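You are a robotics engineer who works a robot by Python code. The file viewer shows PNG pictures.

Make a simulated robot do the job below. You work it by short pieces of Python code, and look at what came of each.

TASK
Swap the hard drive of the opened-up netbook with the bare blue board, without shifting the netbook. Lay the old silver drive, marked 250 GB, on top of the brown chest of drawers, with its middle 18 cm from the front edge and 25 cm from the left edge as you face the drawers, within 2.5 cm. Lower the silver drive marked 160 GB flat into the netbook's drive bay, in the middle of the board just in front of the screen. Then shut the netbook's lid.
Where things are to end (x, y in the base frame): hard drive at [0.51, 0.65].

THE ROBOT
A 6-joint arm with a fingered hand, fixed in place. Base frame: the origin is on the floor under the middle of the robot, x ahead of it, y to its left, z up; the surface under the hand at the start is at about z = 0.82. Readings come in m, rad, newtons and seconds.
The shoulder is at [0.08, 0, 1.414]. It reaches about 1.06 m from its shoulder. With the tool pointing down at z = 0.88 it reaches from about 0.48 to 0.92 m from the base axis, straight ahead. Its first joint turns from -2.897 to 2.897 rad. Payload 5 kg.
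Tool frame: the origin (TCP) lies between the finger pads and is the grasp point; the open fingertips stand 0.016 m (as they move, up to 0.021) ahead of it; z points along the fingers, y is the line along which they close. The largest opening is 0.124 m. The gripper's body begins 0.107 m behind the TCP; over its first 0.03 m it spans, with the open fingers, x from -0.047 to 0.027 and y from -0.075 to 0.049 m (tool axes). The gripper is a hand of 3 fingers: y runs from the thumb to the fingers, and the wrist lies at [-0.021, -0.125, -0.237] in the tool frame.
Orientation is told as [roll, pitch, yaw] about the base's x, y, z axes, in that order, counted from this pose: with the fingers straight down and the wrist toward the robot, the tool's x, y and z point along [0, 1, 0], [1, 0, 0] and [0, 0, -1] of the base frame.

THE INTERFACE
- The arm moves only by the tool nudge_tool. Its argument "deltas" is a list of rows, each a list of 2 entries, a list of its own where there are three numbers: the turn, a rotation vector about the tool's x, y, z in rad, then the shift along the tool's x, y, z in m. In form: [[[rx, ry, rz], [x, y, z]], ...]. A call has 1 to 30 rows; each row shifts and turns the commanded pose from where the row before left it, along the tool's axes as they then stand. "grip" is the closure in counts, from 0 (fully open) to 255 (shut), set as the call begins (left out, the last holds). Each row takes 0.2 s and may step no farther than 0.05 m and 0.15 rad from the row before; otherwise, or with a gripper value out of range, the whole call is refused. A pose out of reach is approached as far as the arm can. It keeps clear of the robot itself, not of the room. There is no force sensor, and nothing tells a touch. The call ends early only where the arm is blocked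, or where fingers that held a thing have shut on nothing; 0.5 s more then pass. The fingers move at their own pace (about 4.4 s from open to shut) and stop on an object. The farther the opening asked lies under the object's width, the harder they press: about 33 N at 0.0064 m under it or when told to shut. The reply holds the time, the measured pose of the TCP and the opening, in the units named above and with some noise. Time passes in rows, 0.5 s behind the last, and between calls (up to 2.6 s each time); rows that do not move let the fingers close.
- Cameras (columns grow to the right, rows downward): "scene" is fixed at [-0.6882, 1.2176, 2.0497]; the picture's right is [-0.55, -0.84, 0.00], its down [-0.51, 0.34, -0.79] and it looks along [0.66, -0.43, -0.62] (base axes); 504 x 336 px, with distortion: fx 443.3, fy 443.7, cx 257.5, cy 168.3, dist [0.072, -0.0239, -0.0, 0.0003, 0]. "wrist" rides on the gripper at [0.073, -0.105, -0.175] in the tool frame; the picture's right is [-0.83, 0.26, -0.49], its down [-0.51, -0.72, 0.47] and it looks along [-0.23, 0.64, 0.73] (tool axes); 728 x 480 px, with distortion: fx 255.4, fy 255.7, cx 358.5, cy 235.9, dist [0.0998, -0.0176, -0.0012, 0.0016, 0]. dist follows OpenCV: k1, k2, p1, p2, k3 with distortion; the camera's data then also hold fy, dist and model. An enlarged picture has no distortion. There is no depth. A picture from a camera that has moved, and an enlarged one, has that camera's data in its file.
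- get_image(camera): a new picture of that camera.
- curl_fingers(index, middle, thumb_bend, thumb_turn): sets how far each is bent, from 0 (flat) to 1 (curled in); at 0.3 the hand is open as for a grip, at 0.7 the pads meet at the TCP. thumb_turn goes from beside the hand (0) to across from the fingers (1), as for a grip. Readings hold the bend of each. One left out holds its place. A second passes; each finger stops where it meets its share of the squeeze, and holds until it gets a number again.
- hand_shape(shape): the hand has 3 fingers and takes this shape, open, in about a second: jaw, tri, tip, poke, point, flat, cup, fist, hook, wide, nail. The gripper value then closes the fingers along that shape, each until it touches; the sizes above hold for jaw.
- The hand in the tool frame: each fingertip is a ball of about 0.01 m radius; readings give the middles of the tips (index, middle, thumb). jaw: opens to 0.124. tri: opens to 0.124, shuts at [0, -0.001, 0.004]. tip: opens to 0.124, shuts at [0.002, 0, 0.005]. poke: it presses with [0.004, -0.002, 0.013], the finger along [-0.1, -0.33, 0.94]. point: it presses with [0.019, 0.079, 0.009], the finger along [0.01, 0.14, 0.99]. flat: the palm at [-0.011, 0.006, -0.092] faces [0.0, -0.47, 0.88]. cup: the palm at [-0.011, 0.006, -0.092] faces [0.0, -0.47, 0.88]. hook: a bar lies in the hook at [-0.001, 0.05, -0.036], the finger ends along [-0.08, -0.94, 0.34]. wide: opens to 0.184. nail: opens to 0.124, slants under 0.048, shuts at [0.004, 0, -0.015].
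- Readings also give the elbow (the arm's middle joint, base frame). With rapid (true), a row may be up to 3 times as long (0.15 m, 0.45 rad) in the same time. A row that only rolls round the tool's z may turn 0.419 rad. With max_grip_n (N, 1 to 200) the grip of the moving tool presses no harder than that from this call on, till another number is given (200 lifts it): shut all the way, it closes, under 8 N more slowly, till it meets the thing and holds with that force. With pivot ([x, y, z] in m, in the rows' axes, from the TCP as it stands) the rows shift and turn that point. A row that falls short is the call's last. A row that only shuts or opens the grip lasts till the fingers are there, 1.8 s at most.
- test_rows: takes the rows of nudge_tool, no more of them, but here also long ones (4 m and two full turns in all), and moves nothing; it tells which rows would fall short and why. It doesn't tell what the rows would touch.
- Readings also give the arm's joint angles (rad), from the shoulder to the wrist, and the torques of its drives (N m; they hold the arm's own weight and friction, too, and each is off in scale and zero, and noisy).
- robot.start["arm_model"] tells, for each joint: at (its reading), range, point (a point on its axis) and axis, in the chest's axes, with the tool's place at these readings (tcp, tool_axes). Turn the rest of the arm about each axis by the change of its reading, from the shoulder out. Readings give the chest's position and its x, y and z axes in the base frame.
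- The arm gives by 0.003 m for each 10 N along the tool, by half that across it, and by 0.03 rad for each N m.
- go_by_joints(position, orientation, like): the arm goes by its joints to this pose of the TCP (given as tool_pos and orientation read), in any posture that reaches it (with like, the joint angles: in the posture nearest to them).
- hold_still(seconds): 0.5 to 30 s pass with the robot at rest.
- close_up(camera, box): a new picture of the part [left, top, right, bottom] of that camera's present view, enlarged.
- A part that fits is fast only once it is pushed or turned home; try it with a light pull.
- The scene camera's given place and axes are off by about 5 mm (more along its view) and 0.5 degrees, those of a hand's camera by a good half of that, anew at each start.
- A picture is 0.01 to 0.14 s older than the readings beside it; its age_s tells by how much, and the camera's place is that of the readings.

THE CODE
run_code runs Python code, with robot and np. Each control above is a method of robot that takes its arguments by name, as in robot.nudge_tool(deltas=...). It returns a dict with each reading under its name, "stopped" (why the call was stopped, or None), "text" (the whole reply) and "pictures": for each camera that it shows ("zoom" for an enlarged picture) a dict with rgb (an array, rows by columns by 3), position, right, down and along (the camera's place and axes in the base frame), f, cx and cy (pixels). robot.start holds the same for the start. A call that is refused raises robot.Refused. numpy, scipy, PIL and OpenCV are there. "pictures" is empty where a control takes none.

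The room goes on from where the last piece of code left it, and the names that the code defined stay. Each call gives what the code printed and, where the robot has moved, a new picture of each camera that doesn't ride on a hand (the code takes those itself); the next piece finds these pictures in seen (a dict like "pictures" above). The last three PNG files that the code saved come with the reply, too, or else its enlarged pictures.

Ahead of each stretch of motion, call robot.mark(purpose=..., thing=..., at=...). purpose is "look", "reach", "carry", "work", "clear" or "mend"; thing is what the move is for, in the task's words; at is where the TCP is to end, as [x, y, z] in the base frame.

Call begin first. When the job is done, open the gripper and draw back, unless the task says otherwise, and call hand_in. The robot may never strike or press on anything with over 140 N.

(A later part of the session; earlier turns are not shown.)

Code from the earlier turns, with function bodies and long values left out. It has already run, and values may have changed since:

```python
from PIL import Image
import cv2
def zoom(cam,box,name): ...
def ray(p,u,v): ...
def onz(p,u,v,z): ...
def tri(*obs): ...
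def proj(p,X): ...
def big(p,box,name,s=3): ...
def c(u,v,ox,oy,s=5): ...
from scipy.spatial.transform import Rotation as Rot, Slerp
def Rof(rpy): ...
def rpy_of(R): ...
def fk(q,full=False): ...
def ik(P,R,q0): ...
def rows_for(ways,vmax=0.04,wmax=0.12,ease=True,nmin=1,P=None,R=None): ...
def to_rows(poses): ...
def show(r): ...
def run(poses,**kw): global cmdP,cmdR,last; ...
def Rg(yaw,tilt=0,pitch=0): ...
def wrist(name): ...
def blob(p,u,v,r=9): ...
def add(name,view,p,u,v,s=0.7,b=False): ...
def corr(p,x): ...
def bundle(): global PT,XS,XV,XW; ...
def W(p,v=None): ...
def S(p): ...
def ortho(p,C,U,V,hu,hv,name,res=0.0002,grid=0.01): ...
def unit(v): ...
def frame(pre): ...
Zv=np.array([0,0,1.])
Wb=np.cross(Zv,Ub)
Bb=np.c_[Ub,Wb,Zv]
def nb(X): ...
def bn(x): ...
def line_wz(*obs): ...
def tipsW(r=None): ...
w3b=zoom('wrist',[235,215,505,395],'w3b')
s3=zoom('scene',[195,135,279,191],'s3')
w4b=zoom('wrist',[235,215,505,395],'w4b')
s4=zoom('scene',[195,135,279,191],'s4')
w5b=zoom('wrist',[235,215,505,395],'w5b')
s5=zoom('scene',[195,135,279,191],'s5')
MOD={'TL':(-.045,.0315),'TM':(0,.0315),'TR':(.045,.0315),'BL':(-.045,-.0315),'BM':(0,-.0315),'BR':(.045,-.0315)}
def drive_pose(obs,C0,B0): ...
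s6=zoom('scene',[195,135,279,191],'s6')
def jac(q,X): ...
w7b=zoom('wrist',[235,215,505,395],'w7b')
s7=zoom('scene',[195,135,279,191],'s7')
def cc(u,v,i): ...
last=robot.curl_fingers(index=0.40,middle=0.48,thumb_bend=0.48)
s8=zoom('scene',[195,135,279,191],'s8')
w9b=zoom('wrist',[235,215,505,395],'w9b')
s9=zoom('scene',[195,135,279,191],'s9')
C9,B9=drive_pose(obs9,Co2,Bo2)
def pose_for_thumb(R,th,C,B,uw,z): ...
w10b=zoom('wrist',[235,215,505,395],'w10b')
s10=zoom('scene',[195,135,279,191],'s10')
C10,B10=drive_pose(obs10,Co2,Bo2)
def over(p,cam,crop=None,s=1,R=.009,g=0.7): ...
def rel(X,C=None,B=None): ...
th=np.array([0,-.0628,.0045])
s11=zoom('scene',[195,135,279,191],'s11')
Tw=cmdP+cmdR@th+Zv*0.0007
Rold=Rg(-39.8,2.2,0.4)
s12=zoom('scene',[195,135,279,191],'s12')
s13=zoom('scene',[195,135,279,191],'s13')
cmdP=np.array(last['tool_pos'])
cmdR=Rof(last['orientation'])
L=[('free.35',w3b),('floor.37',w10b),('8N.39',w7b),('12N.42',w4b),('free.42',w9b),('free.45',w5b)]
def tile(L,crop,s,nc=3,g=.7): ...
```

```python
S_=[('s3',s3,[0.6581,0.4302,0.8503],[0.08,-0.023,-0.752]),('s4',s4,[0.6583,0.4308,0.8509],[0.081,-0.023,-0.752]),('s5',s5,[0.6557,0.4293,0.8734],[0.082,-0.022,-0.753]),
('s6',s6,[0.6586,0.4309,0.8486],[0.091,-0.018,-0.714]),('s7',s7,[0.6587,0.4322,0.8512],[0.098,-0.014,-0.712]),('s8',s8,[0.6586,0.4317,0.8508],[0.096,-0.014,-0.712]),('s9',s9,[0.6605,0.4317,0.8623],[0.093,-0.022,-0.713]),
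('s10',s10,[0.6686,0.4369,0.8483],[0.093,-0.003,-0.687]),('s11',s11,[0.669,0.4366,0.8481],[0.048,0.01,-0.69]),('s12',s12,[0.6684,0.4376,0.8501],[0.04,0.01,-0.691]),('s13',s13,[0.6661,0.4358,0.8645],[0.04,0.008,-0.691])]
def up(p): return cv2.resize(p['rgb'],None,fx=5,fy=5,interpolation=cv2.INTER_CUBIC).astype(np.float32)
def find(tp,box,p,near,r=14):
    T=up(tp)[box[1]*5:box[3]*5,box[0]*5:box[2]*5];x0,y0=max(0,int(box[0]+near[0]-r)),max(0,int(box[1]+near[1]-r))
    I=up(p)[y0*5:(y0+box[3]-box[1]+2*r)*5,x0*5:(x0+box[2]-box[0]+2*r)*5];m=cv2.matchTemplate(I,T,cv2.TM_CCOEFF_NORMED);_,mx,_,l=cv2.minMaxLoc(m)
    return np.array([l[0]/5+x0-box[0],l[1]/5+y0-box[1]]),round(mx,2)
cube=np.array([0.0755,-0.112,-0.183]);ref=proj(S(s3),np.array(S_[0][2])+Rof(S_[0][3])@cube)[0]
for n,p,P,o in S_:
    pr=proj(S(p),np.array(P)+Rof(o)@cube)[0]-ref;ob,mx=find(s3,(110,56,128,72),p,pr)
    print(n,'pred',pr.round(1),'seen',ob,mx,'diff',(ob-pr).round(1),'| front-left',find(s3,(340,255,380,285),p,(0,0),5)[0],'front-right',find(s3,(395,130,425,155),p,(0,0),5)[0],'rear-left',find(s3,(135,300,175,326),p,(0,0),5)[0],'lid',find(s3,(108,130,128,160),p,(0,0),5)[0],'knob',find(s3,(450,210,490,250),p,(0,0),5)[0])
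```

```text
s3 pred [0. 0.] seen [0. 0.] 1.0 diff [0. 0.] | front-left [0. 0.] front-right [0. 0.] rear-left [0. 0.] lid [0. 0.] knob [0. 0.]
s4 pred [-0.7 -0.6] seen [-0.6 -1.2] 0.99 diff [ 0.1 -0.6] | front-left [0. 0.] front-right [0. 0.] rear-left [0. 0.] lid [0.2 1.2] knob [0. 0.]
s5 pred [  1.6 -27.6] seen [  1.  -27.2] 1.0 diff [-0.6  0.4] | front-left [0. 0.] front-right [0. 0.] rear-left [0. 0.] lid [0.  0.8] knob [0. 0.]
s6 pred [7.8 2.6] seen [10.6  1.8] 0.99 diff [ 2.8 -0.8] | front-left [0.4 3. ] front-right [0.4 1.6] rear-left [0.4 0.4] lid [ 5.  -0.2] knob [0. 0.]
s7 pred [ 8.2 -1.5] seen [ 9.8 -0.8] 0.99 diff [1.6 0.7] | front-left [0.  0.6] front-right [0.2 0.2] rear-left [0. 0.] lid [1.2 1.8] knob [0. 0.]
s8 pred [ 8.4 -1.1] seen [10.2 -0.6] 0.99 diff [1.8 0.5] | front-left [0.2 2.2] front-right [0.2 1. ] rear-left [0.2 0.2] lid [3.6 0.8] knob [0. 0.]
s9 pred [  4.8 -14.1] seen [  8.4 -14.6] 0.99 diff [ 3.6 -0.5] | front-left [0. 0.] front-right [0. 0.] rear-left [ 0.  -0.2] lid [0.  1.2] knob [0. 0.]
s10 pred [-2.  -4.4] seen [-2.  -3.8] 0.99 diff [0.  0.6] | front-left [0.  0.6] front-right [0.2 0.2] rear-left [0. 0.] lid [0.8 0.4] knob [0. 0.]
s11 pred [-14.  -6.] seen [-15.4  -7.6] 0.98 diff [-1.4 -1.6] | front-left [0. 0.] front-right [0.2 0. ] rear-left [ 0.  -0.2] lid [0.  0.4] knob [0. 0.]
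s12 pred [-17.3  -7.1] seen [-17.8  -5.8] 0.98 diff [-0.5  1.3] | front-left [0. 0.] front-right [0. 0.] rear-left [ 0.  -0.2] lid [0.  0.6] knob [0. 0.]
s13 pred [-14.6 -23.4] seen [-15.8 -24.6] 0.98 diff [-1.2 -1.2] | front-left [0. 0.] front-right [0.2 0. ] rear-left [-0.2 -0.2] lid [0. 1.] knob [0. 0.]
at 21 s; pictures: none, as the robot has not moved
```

```python
robot.mark(purpose='mend',thing='old silver drive marked 250 GB',at=[0.664,0.436,0.847])
last=robot.curl_fingers(index=0.28,middle=0.37,thumb_bend=0.34);show(last)
def pinch_R(th,mi,yaw,tilt,rise=0.0):
    # orientation with the line thumb->middle along yaw (deg), middle higher than thumb by rise (m), leaning by tilt about that line
    a=np.array(mi)-np.array(th);L=np.linalg.norm(a);a=a/L;z=unit(np.array([0,0,1.])-a*a[2]);T=np.c_[np.cross(a,z),a,z]
    e=np.arcsin(rise/L);y=np.radians(yaw);A=np.array([np.cos(y)*np.cos(e),np.sin(y)*np.cos(e),np.sin(e)]);Z=unit(-Zv+A*A[2])
    return np.c_[np.cross(A,Z),A,Z]@Rot.from_euler('y',tilt,degrees=True).as_matrix()@T.T
def c6(u,v): return c(u,v,175,100,6)
pts={k:onz(S(s13),*c6(*a),(C10+B10@np.r_[MOD[k],0])[2]) for k,a in {'TL':(146,827),'BL':(647,867),'BM':(721,644),'BR':(793,430)}.items()}
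for k in pts: print(k,(pts[k]-C10)@B10)
d=pts['BR']-pts['BL'];yaw13=np.degrees(np.arctan2(d[1],d[0]));C13=(pts['TL']+pts['BR'])/2;B13=Rot.from_euler('z',yaw13+45.37,degrees=True).as_matrix()@B10;print(C13,yaw13)
th=np.array(last['fingertips'][2]);mi=np.array([-0.016,0.052,0.005])
Rold=pinch_R(th,mi,yaw13,5,-0.0022);print(np.degrees(rpy_of(Rold)))
run(rows_for([(pose_for_thumb(Rold,th,C13,B13,[-.0612,.001],0.8635),Rold)],vmax=0.008,nmin=2),max_grip_n=12)
print((tipsW()-C13)@B13)
w14b=zoom('wrist',[235,215,505,395],'w14b');print(nb(W(w14b)['position']))
for k in MOD: print(k,proj(W(w14b),C13+B13@np.r_[MOD[k],0]))
```

```text
{'stopped': None, 'time_s': 22.3, 'tool_pos': [0.6662, 0.4358, 0.8642], 'orientation': [0.04, 0.008, -0.691], 'opening': 0.1084, 'bend': [0.4, 0.37, 0.34, 0.99], 'fingertips': [[0.0078, 0.0558, 0.0048], [-0.0159, 0.0614, 0.0052], [-0.003, -0.0671, 0.0038]], 'joint angles': [-0.805, 0.754, 0.0, 0.827, -0.635, -1.503, 1.527], 'joint torques': [1.34, 30.2, -2.06, 15.82, -1.57, 0.36, -0.07]}
TL [-0.046   0.0287 -0.0001]
BL [-0.0433 -0.0338 -0.0001]
BM [ 0.0013 -0.0325 -0.    ]
BR [ 0.0457 -0.0313  0.    ]
[0.6569 0.4295 0.8452] -43.72776135655031
[  5.0219  -0.0642 -37.5723]
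{'stopped': None, 'time_s': 23.3, 'tool_pos': [0.6672, 0.4348, 0.8631], 'orientation': [0.087, -0.005, -0.658], 'opening': 0.1113, 'bend': [0.38, 0.37, 0.34, 0.99], 'fingertips': [[0.0077, 0.0594, 0.0053], [-0.0159, 0.0614, 0.0052], [-0.0029, -0.0676, 0.0034]], 'joint angles': [-0.801, 0.696, 0.0, 0.922, -0.639, -1.473, 1.504], 'joint torques': [1.03, 29.99, -2.05, 16.13, -1.7, 0.51, 0.04]}
err [-0.001   0.0011 -0.0004] [-0.0029 -0.0027 -0.0022]
[[ 0.0621  0.0247  0.0141]
 [ 0.0666  0.0016  0.0113]
 [-0.0631  0.0007  0.0144]]
w14b (479, 728, 3) {'position': array([0.6192, 0.5458, 1.044 ]), 'right': array([-0.325 , -0.8469,  0.4208]), 'down': array([-0.8539,  0.0716, -0.5155]), 'along': array([ 0.4064, -0.5269, -0.7464]), 'f': np.float64(699.9), 'cx': np.float64(335.4), 'cy': np.float64(57.0), 'age_s': np.float64(0.088)}
[-0.1127  0.0536  1.0426]
TL [[196.8808 327.7228]]
TM [[265.3418 197.1077]]
TR [[317.8715  96.8875]]
BL [[390.1077 437.3831]]
BM [[432.2902 295.1461]]
BR [[464.8255 185.4392]]
at 23 s; pictures: scene, w14b.png
```

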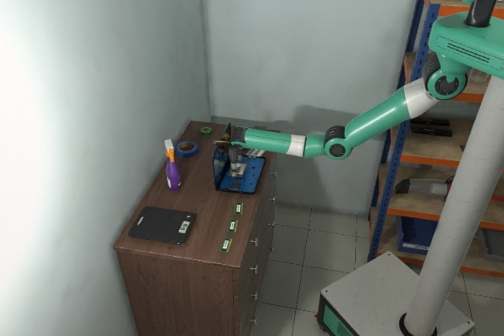

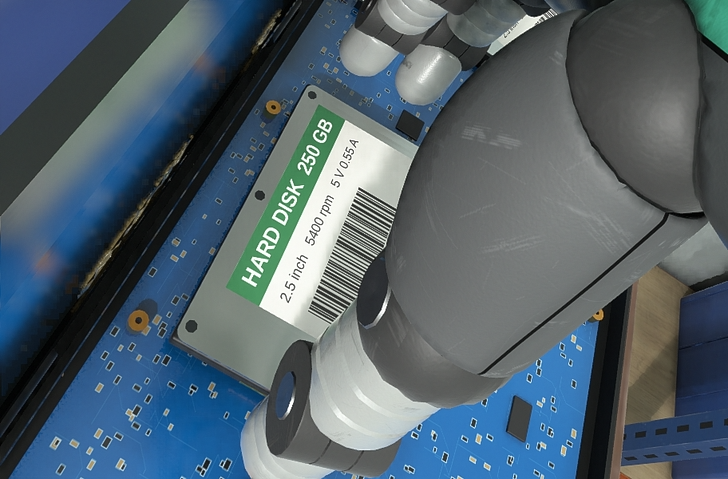

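```python
last=robot.curl_fingers(index=0.30);show(last)
th=np.array(last['fingertips'][2])
Rold=pinch_R(th,mi,yaw13,5,-0.0016)
Pg=pose_for_thumb(Rold,th,C13,B13,[-.0605,.0003],0.85);Pg[2]+=-0.0048-((Pg+Rold@np.array(last['fingertips'][1])-C13)@B13)[2];print(Pg)
run(rows_for([(Pg,Rold)],vmax=0.007))
print((tipsW()-C13)@B13)
w15b=zoom('wrist',[235,225,505,405],'w15b');print(nb(W(w15b)['position']))
s15=zoom('scene',[195,135,279,191],'s15')
def rock(p): print('front-left',find(s3,(340,255,380,285),p,(0,0),12),'front-right',find(s3,(395,130,425,155),p,(0,0),12),'rear-left',find(s3,(135,300,175,320),p,(0,0),12))
rock(s15)
Image.fromarray(over(s15,S,(175,120,325,290),7)).save('b3.png')
```

```text
{'stopped': None, 'time_s': 24.6, 'tool_pos': [0.6672, 0.4347, 0.8631], 'orientation': [0.087, -0.005, -0.658], 'opening': 0.1137, 'bend': [0.36, 0.37, 0.34, 0.99], 'fingertips': [[0.008, 0.0607, 0.006], [-0.0159, 0.0614, 0.0052], [-0.0029, -0.0676, 0.0034]], 'joint angles': [-0.801, 0.696, 0.0, 0.922, -0.639, -1.473, 1.504], 'joint torques': [1.01, 29.83, -1.99, 16.22, -1.64, 0.5, -0.04]}
[0.6685 0.4324 0.8468]
{'stopped': None, 'time_s': 26.1, 'tool_pos': [0.6687, 0.4336, 0.8473], 'orientation': [0.086, -0.011, -0.656], 'opening': 0.1219, 'bend': [0.31, 0.37, 0.34, 0.99], 'fingertips': [[0.0086, 0.0698, 0.004], [-0.0149, 0.0609, 0.0051], [-0.0029, -0.0676, 0.0034]], 'joint angles': [-0.801, 0.698, 0.0, 0.874, -0.648, -1.435, 1.532], 'joint torques': [1.69, 27.59, -2.1, 15.08, -1.41, 0.23, 0.03]}
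err [0.0002 0.0012 0.0005] [-0.0015 -0.0008 -0.0003]
[[ 0.0742  0.0275  0.0002]
 [ 0.0678  0.0035 -0.0039]
 [-0.0612  0.0014 -0.0018]]
w15b (479, 728, 3) {'position': array([0.618 , 0.5445, 1.0291]), 'right': array([-0.3264, -0.8458,  0.422 ]), 'down': array([-0.8517,  0.0695, -0.5194]), 'along': array([ 0.4099, -0.5289, -0.743 ]), 'f': np.float64(703.3), 'cx': np.float64(335.3), 'cy': np.float64(29.9), 'age_s': np.float64(0.077)}
[-0.1125  0.0519  1.0277]
s15 (332, 504, 3) {'position': array([-0.6882,  1.2176,  2.0497]), 'right': array([-0.5494, -0.8355,  0.    ]), 'down': array([-0.5141,  0.338 , -0.7883]), 'along': array([ 0.6587, -0.4331, -0.6152]), 'f': np.float64(2630.5), 'cx': np.float64(373.5), 'cy': np.float64(197.1), 'age_s': np.float64(0.093)}
front-left (array([0., 0.]), 1.0) front-right (array([0.2, 0. ]), 1.0) rear-left (array([0., 0.]), 0.99)
at 26 s; pictures: scene, w15b.png, s15.png, b3.png
```

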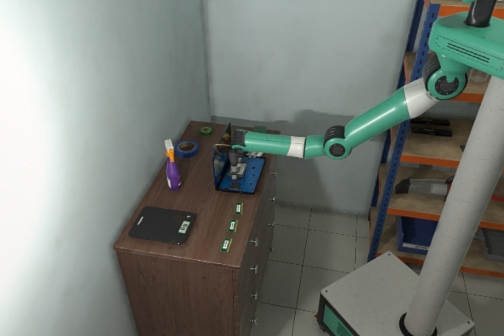

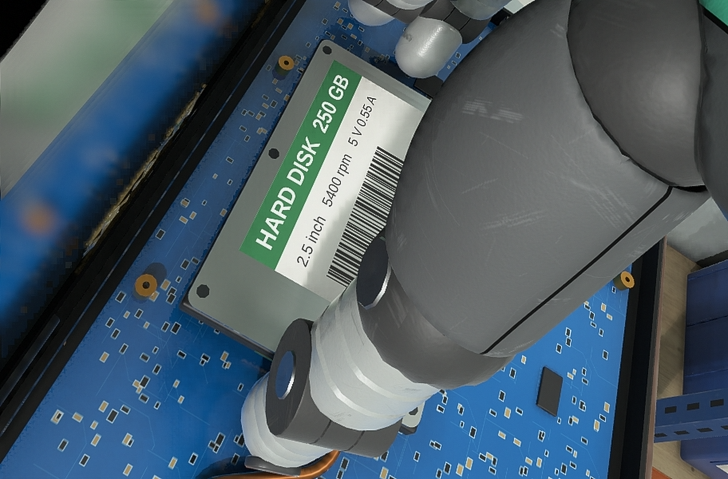

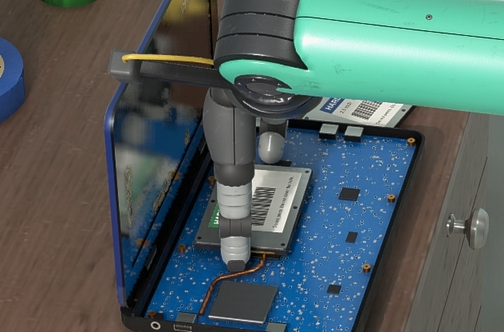

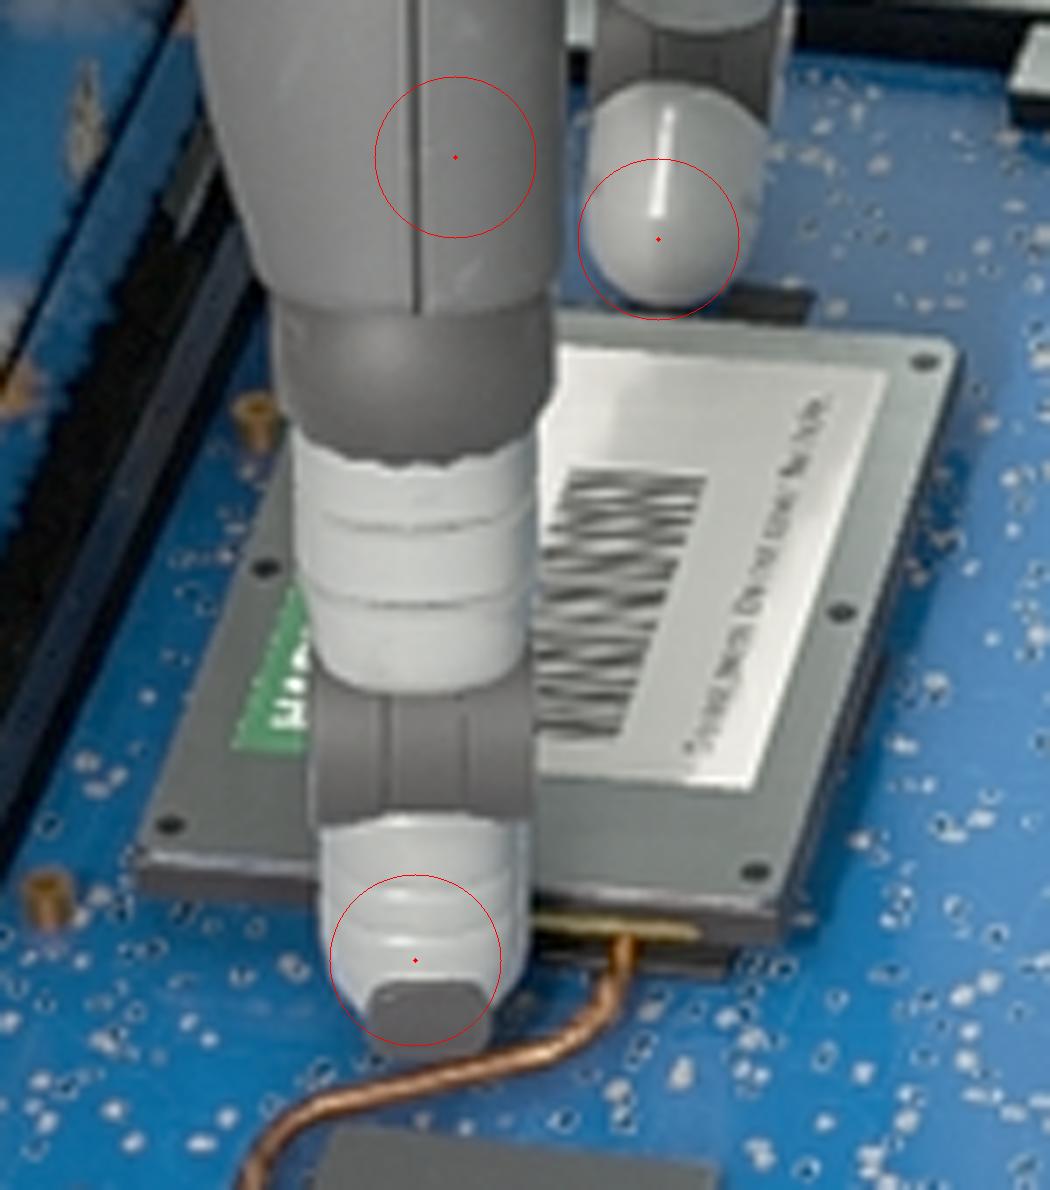

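```python
mnow=np.array([-0.0159,0.0614,0.0052]);Mw=cmdP+cmdR@mnow-B13[:,1]*0.001
Rold=pinch_R(th,mi,yaw13,5,0.0)
run([(Mw-Rold@mnow,Rold)]*2)
print((tipsW()-C13)@B13)
last=robot.curl_fingers(middle=0.52);show(last);print((tipsW()-C13)@B13)
run([(cmdP,cmdR)]*2);print((tipsW()-C13)@B13)
w16b=zoom('wrist',[235,225,505,405],'w16b')
s16=zoom('scene',[195,135,279,191],'s16');rock(s16)
Image.fromarray(over(s16,S,(175,120,325,290),7)).save('b3.png')
```

```text
{'stopped': None, 'time_s': 27.0, 'tool_pos': [0.668, 0.4322, 0.8483], 'orientation': [0.085, -0.016, -0.652], 'opening': 0.1209, 'bend': [0.31, 0.37, 0.34, 0.98], 'fingertips': [[0.0086, 0.0698, 0.004], [-0.0159, 0.0613, 0.004], [-0.0017, -0.0653, 0.0037]], 'joint angles': [-0.803, 0.691, 0.0, 0.883, -0.653, -1.433, 1.527], 'joint torques': [0.89, 25.51, -2.21, 13.75, -0.84, 0.62, 0.09]}
err [0.0002 0.0005 0.0023] [0.0038 0.0055 0.0036]
[[ 0.0746  0.0262  0.0015]
 [ 0.0689  0.0011 -0.0017]
 [-0.0585  0.0011 -0.0013]]
{'stopped': None, 'time_s': 28.0, 'tool_pos': [0.6701, 0.4331, 0.8484], 'orientation': [0.085, -0.018, -0.652], 'opening': 0.1229, 'bend': [0.31, 0.42, 0.35, 0.98], 'fingertips': [[0.0086, 0.0698, 0.004], [-0.0153, 0.053, 0.0052], [-0.0002, -0.0685, 0.0029]], 'joint angles': [-0.803, 0.691, 0.0, 0.881, -0.654, -1.433, 1.527], 'joint torques': [-0.43, 25.91, -2.01, 12.01, -0.41, 0.64, 0.04]}
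[[ 0.0755  0.0283  0.0018]
 [ 0.0614  0.003  -0.0026]
 [-0.061   0.0042 -0.0003]]
{'stopped': None, 'time_s': 28.5, 'tool_pos': [0.6701, 0.4331, 0.8483], 'orientation': [0.083, -0.018, -0.652], 'opening': 0.1237, 'bend': [0.31, 0.42, 0.36, 0.98], 'fingertips': [[0.0086, 0.0698, 0.004], [-0.0153, 0.053, 0.0052], [-0.0002, -0.0685, 0.0029]], 'joint angles': [-0.803, 0.691, 0.0, 0.881, -0.656, -1.433, 1.529], 'joint torques': [-0.48, 26.13, -2.32, 12.46, -0.29, 0.57, 0.02]}
err [0.0023 0.0014 0.0023] [0.001  0.0051 0.0036]
[[ 0.0755  0.0283  0.0017]
 [ 0.0614  0.003  -0.0027]
 [-0.061   0.0042 -0.0004]]
w16b (479, 728, 3) {'position': array([0.6158, 0.5436, 1.0287]), 'right': array([-0.3253, -0.8462,  0.4222]), 'down': array([-0.8475,  0.0628, -0.5271]), 'along': array([ 0.4195, -0.5292, -0.7375]), 'f': np.float64(703.3), 'cx': np.float64(335.3), 'cy': np.float64(29.9), 'age_s': np.float64(0.065)}
s16 (332, 504, 3) {'position': array([-0.6882,  1.2176,  2.0497]), 'right': array([-0.5494, -0.8355,  0.    ]), 'down': array([-0.5141,  0.338 , -0.7883]), 'along': array([ 0.6587, -0.4331, -0.6152]), 'f': np.float64(2630.5), 'cx': np.float64(373.5), 'cy': np.float64(197.1), 'age_s': np.float64(0.082)}
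front-left (array([-0.2,  0.4]), 0.98) front-right (array([0. , 0.4]), 0.99) rear-left (array([-0.4,  0. ]), 0.99)
at 29 s; pictures: scene, w16b.png, s16.png, b3.png
```

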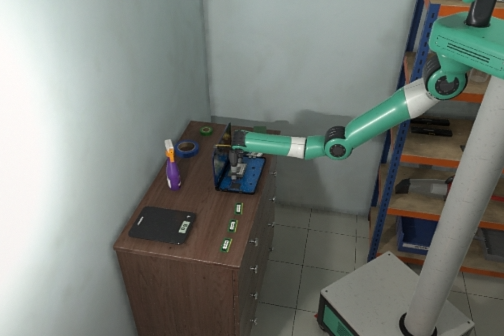

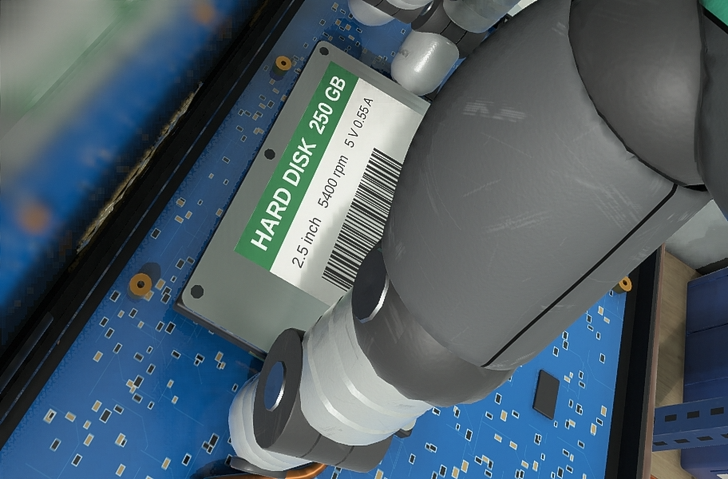

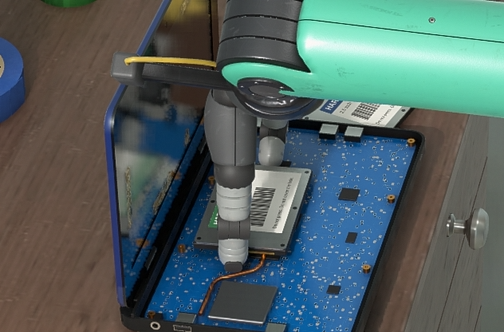

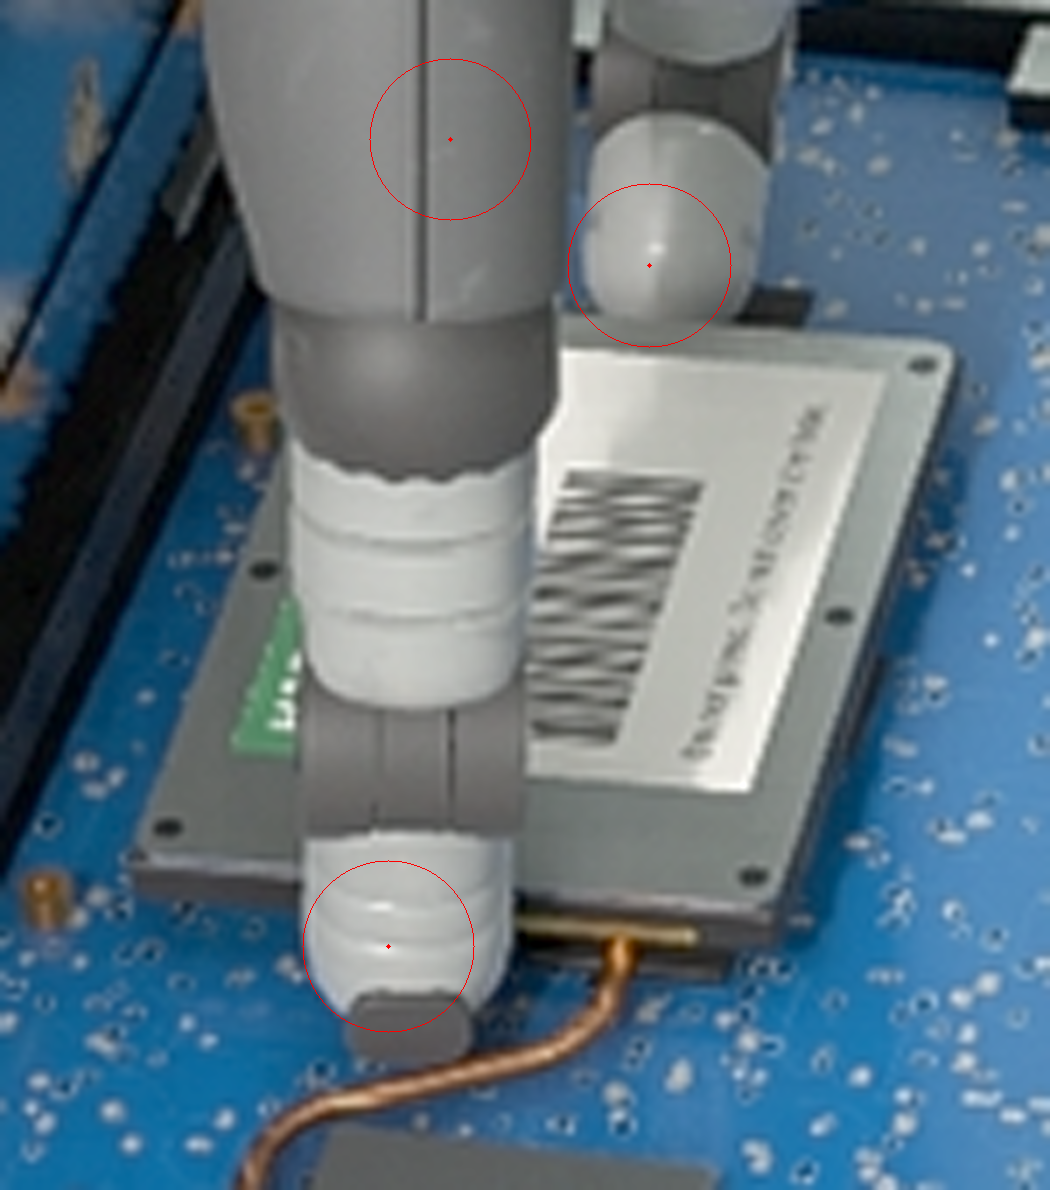

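```python
run([(cmdP+Zv*0.0022,cmdR)]*4);print((tipsW()-C13)@B13)
w17b=zoom('wrist',[235,225,505,405],'w17b')
s17=zoom('scene',[195,135,279,191],'s17');rock(s17)
Image.fromarray(over(s17,S,(175,120,325,290),7)).save('b3.png')
```

```text
{'stopped': None, 'time_s': 29.8, 'tool_pos': [0.6682, 0.4328, 0.8492], 'orientation': [0.087, -0.017, -0.654], 'opening': 0.1218, 'bend': [0.31, 0.45, 0.32, 0.98], 'fingertips': [[0.0086, 0.0698, 0.004], [-0.0158, 0.049, 0.0056], [0.0001, -0.067, 0.0035]], 'joint angles': [-0.803, 0.693, 0.0, 0.883, -0.656, -1.436, 1.532], 'joint torques': [0.64, 27.19, -1.83, 14.15, -1.09, 0.3, -0.08]}
err [0.0004 0.0011 0.001 ] [0.0048 0.0035 0.0017]
[[ 0.0743  0.0266  0.0025]
 [ 0.0563  0.0005 -0.0025]
 [-0.0607  0.0033 -0.    ]]
w17b (479, 728, 3) {'position': array([0.6167, 0.5448, 1.0286]), 'right': array([-0.3292, -0.8443,  0.4229]), 'down': array([-0.8471,  0.0661, -0.5273]), 'along': array([ 0.4172, -0.5318, -0.7369]), 'f': np.float64(703.3), 'cx': np.float64(335.3), 'cy': np.float64(29.9), 'age_s': np.float64(0.084)}
s17 (332, 504, 3) {'position': array([-0.6882,  1.2176,  2.0497]), 'right': array([-0.5494, -0.8355,  0.    ]), 'down': array([-0.5141,  0.338 , -0.7883]), 'along': array([ 0.6587, -0.4331, -0.6152]), 'f': np.float64(2630.5), 'cx': np.float64(373.5), 'cy': np.float64(197.1), 'age_s': np.float64(0.067)}
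front-left (array([-0.4,  0.2]), 0.98) front-right (array([0. , 0.2]), 0.99) rear-left (array([-0.4,  0. ]), 0.99)
at 30 s; pictures: scene, w17b.png, s17.png, b3.png
```

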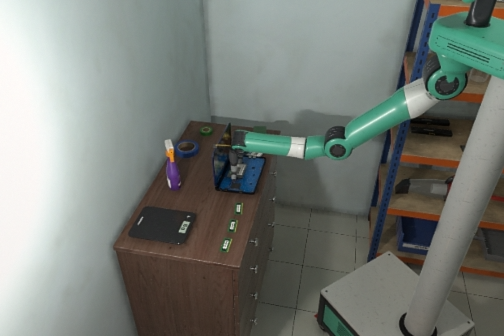

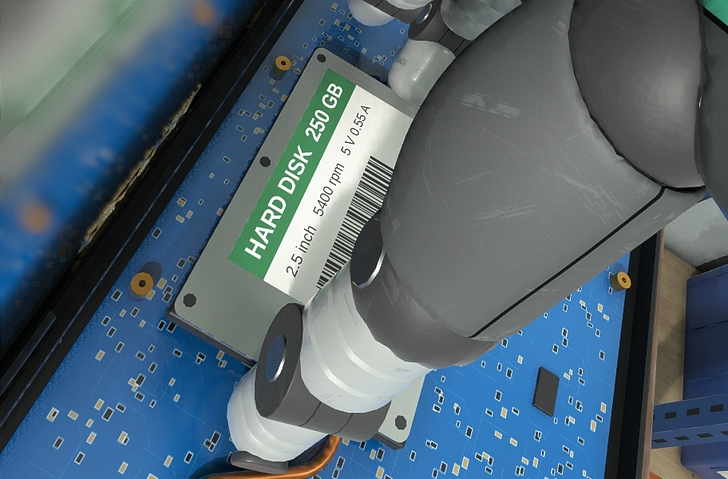

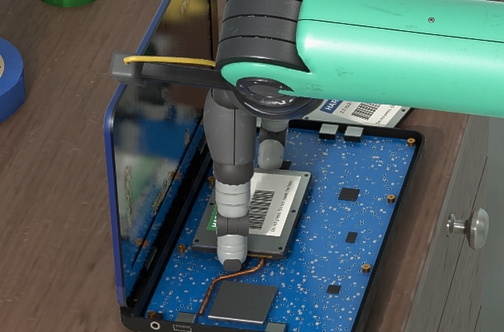

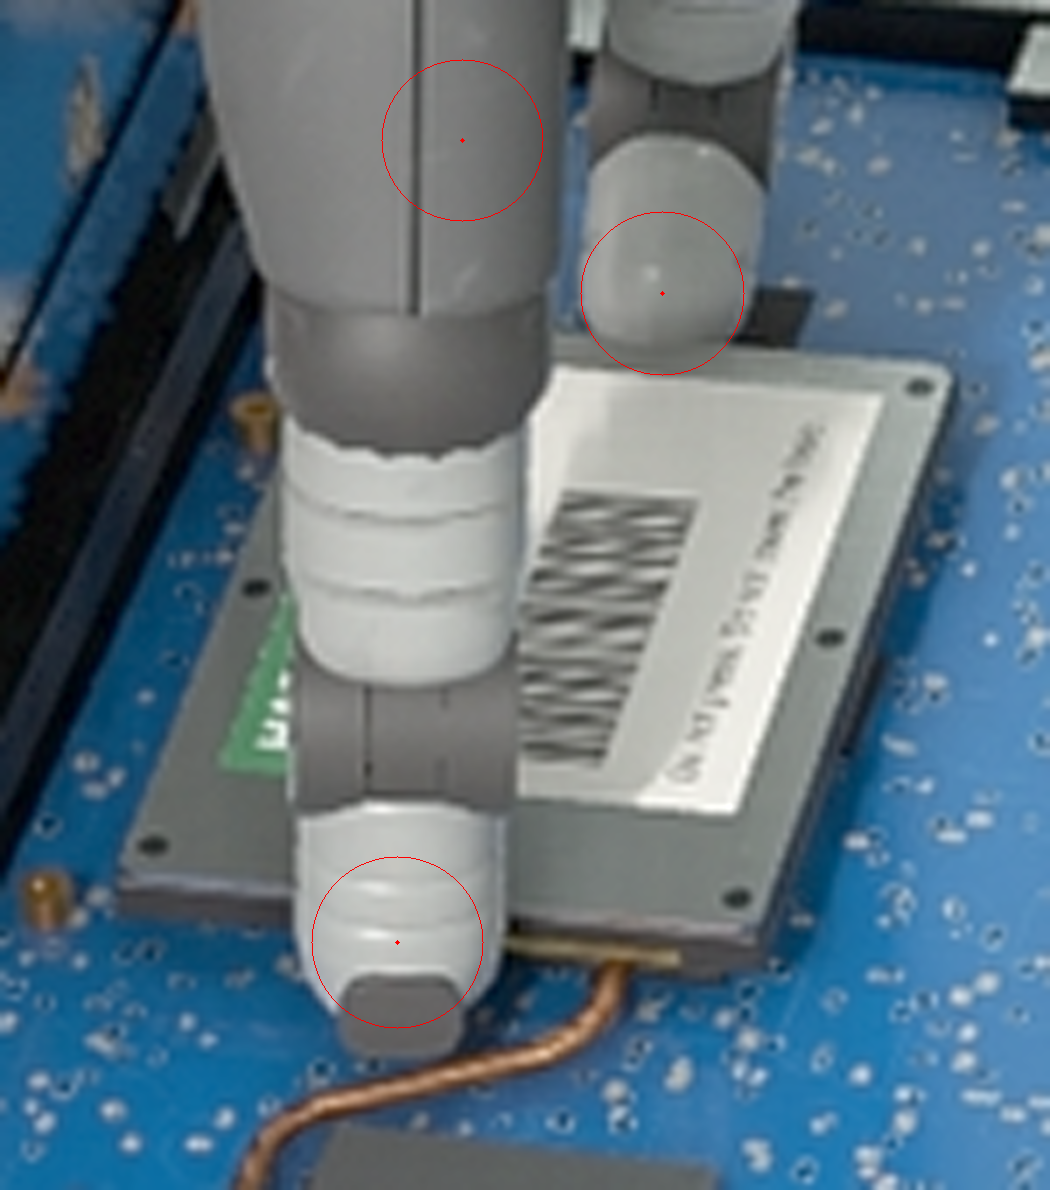

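```python
robot.mark(purpose='carry',thing='old silver drive marked 250 GB',at=[0.51,0.65,0.837])
run(rows_for([(cmdP+Zv*0.007,cmdR)],vmax=0.002,ease=False));print((tipsW()-C13)@B13)
w18b=zoom('wrist',[235,225,505,405],'w18b')
s18=zoom('scene',[195,135,279,191],'s18');rock(s18)
Image.fromarray(over(s18,S,(175,120,325,290),7)).save('b3.png')
```

```text
{'stopped': None, 'time_s': 30.9, 'tool_pos': [0.6667, 0.4333, 0.856], 'orientation': [0.087, -0.021, -0.654], 'opening': 0.1199, 'bend': [0.31, 0.49, 0.34, 0.99], 'fingertips': [[0.0086, 0.0698, 0.004], [-0.0166, 0.0427, 0.0033], [-0.0009, -0.0647, 0.0037]], 'joint angles': [-0.806, 0.691, 0.0, 0.901, -0.658, -1.45, 1.524], 'joint torques': [1.42, 28.45, -1.88, 14.63, -1.44, 0.22, -0.05]}
err [-0.0011  0.0016  0.0008] [0.0023 0.0003 0.0017]
[[ 0.073   0.0256  0.0095]
 [ 0.0488 -0.0022  0.0066]
 [-0.0597  0.0017  0.0062]]
w18b (479, 728, 3) {'position': array([0.6145, 0.5456, 1.0336]), 'right': array([-0.3271, -0.8446,  0.4239]), 'down': array([-0.8474,  0.0636, -0.5272]), 'along': array([ 0.4184, -0.5316, -0.7365]), 'f': np.float64(703.3), 'cx': np.float64(335.3), 'cy': np.float64(29.9), 'age_s': np.float64(0.07)}
s18 (332, 504, 3) {'position': array([-0.6882,  1.2176,  2.0497]), 'right': array([-0.5494, -0.8355,  0.    ]), 'down': array([-0.5141,  0.338 , -0.7883]), 'along': array([ 0.6587, -0.4331, -0.6152]), 'f': np.float64(2630.5), 'cx': np.float64(373.5), 'cy': np.float64(197.1), 'age_s': np.float64(0.086)}
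front-left (array([-0.4,  0.2]), 0.98) front-right (array([0. , 0.2]), 0.99) rear-left (array([-0.4,  0. ]), 0.99)
at 31 s; pictures: scene, w18b.png, s18.png, b3.png
```

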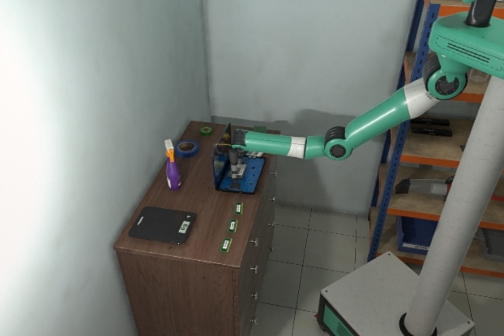

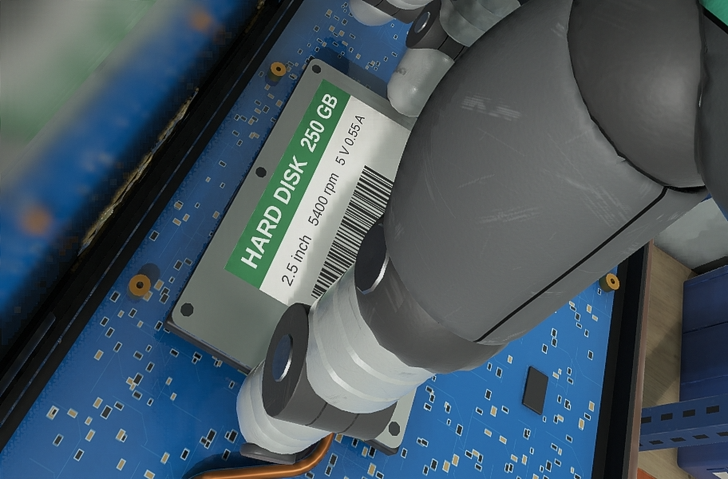

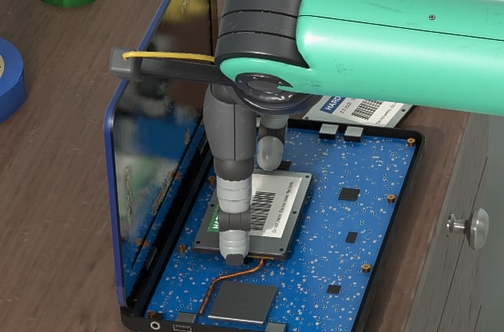

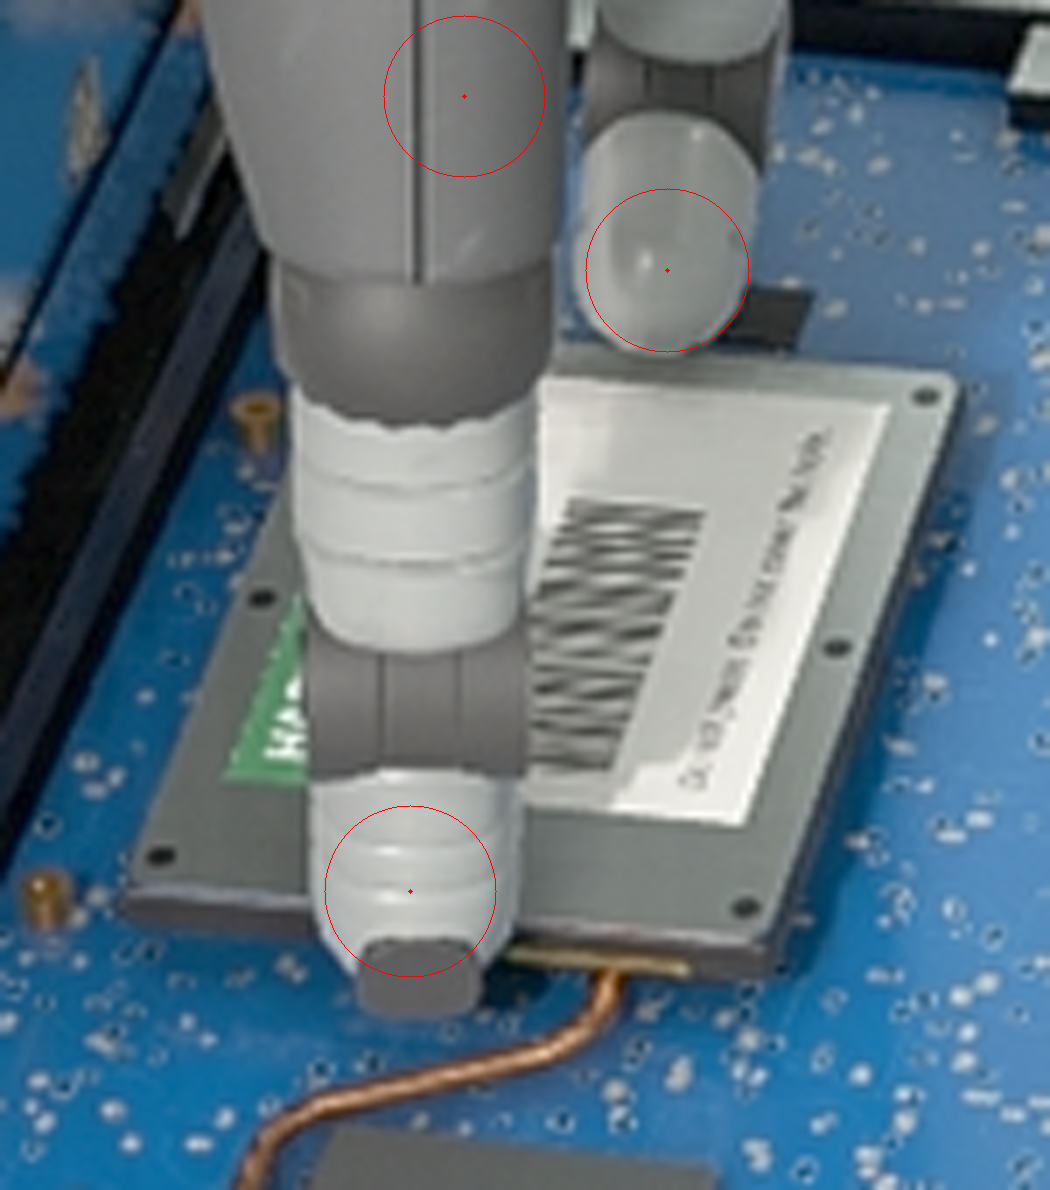

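```python
def force(q,X,dt):
    J=jac(q,X);w=np.array([1/.4,1/.8,1/.45,1/.12,1/.12,1/.06]);F=np.linalg.lstsq(-J.T*w[:,None],np.array(dt)*w,rcond=None)[0];return F@Bb,(-J.T@F-dt).round(2)
base=np.array([1.0,29.4,16.1,-1.63,0.33,0.0])
for n,q,t in [('s6',[-0.815,0.682,0,0.899,-0.663,-1.48,1.588],[0.74,27.22,14.13,-1.06,0.37,-0.09]),('s7',[-0.815,0.684,0,0.902,-0.66,-1.482,1.587],[2.35,24.91,12.55,-1.42,-0.11,-0.14]),('s11',[-0.801,0.764,0,0.761,-0.635,-1.45,1.562],[0.69,25.55,11.56,-0.2,-0.45,0.07]),('s12',[-0.803,0.773,0,0.749,-0.637,-1.454,1.562],[1.12,27.21,13.11,-1.04,0.13,-0.01]),('s15b',[-0.803,0.691,0,0.883,-0.653,-1.433,1.527],[0.89,25.51,13.75,-0.84,0.62,0.09]),('s16',[-0.803,0.691,0,0.881,-0.656,-1.433,1.529],[-0.45,26.0,12.25,-0.35,0.6,0.03]),('s17',[-0.803,0.693,0,0.883,-0.656,-1.436,1.532],[0.64,27.19,14.15,-1.09,0.3,-0.08]),('s18',[-0.806,0.691,0,0.901,-0.658,-1.45,1.524],[1.42,28.45,14.63,-1.44,0.22,-0.05])]:
    print(n,*force(q,C13,np.array(t)-base))
last=robot.hold_still(seconds=0.5);show(last);print((tipsW()-C13)@B13)
for n,p,s,pw,ps in [('15',w15b,s15,{'TL':(203,291),'TM':(274,153.5),'TR':(327,50)},{'TL':(170,824),'TM':(265,568),'BL':(755,872),'BM':(842,612),'BR':(925,361)}),
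 ('17',w17b,s17,{'TL':(189.5,300),'TM':(265,161.5),'TR':(321,58),'BL':(400,423)},{'TL':(152,845),'TM':(256,587),'BL':(737,898),'BM':(830,637),'BR':(919,386)}),
 ('18',w18b,s18,{'TL':(187,309.5),'TM':(261,172),'TR':(316,69),'BL':(394,429.5)},{'TL':(161,856),'TM':(262,597),'BL':(746,908),'BM':(837,648),'BR':(926,396)})]:
    Cx,Bx=drive_pose([(W(p),k,blob(p,*a)) for k,a in pw.items()]+[(S(s),k,c(*a,175,120,7)) for k,a in ps.items()],C13,B13);print(n,(Cx-C13)@B13)
C18,B18=Cx,Bx
Image.fromarray(tile([('15',w15b),('16',w16b),('17',w17b),('18',w18b)],(200,229,440,479),2.4,2)).save('b1.png')
Image.fromarray(tile([('15',w15b),('16',w16b),('17',w17b),('18',w18b)],(330,0,500,140),4,2)).save('b2.png')
```

```text
s6 [ 0.2222 -0.6547  4.3755] [ 0.04 -0.54  0.33  0.02 -0.03  0.04]
s7 [-2.235   0.5126  6.6135] [ 0.29 -0.54  0.64  0.09 -0.03  0.03]
s11 [1.4129 1.821  7.8158] [-0.53 -2.71  0.93 -0.17  0.19 -0.22]
s12 [-0.0961  0.2846  5.132 ] [-0.02 -1.62  0.89 -0.01  0.03 -0.04]
s15b [-0.1878 -2.3715  7.269 ] [ 0.02  0.08 -0.02 -0.    0.04 -0.06]
s16 [ 1.4846 -2.1745  8.5012] [ 0.19 -1.37  0.93  0.05  0.03 -0.03]
s17 [ 0.3792 -0.2778  4.0726] [ 0.06 -0.52  0.34  0.02 -0.03  0.05]
s18 [-0.5165  0.0082  2.5565] [-0.05 -0.88  0.4  -0.01 -0.01  0.02]
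{'stopped': None, 'time_s': 31.4, 'tool_pos': [0.6667, 0.4333, 0.856], 'orientation': [0.087, -0.021, -0.654], 'opening': 0.12, 'bend': [0.31, 0.49, 0.34, 0.99], 'fingertips': [[0.0086, 0.0698, 0.004], [-0.0166, 0.0427, 0.0033], [-0.0009, -0.0647, 0.0037]], 'joint angles': [-0.806, 0.691, 0.0, 0.901, -0.658, -1.45, 1.524], 'joint torques': [0.87, 28.42, -1.79, 14.91, -1.53, 0.34, -0.01]}
[[ 0.073   0.0256  0.0095]
 [ 0.0488 -0.0022  0.0066]
 [-0.0597  0.0017  0.0062]]
drive [0.6572 0.4299 0.8452] yaw -43.36335236147521 slopes deg [ 0.3207 -2.6603] res 0.6531251889144869
15 [-0.      0.0005 -0.    ]
drive [0.6553 0.4329 0.8448] yaw -44.30223046065226 slopes deg [ 0.4303 -2.5456] res 1.2792258911827616
17 [-0.0035  0.0014 -0.0003]
drive [0.6522 0.4336 0.8454] yaw -44.08788393270733 slopes deg [-0.0488 -2.7741] res 0.8315225224837093
18 [-0.0063 -0.0003  0.0002]
at 31 s; pictures: scene, b1.png, b2.png
```

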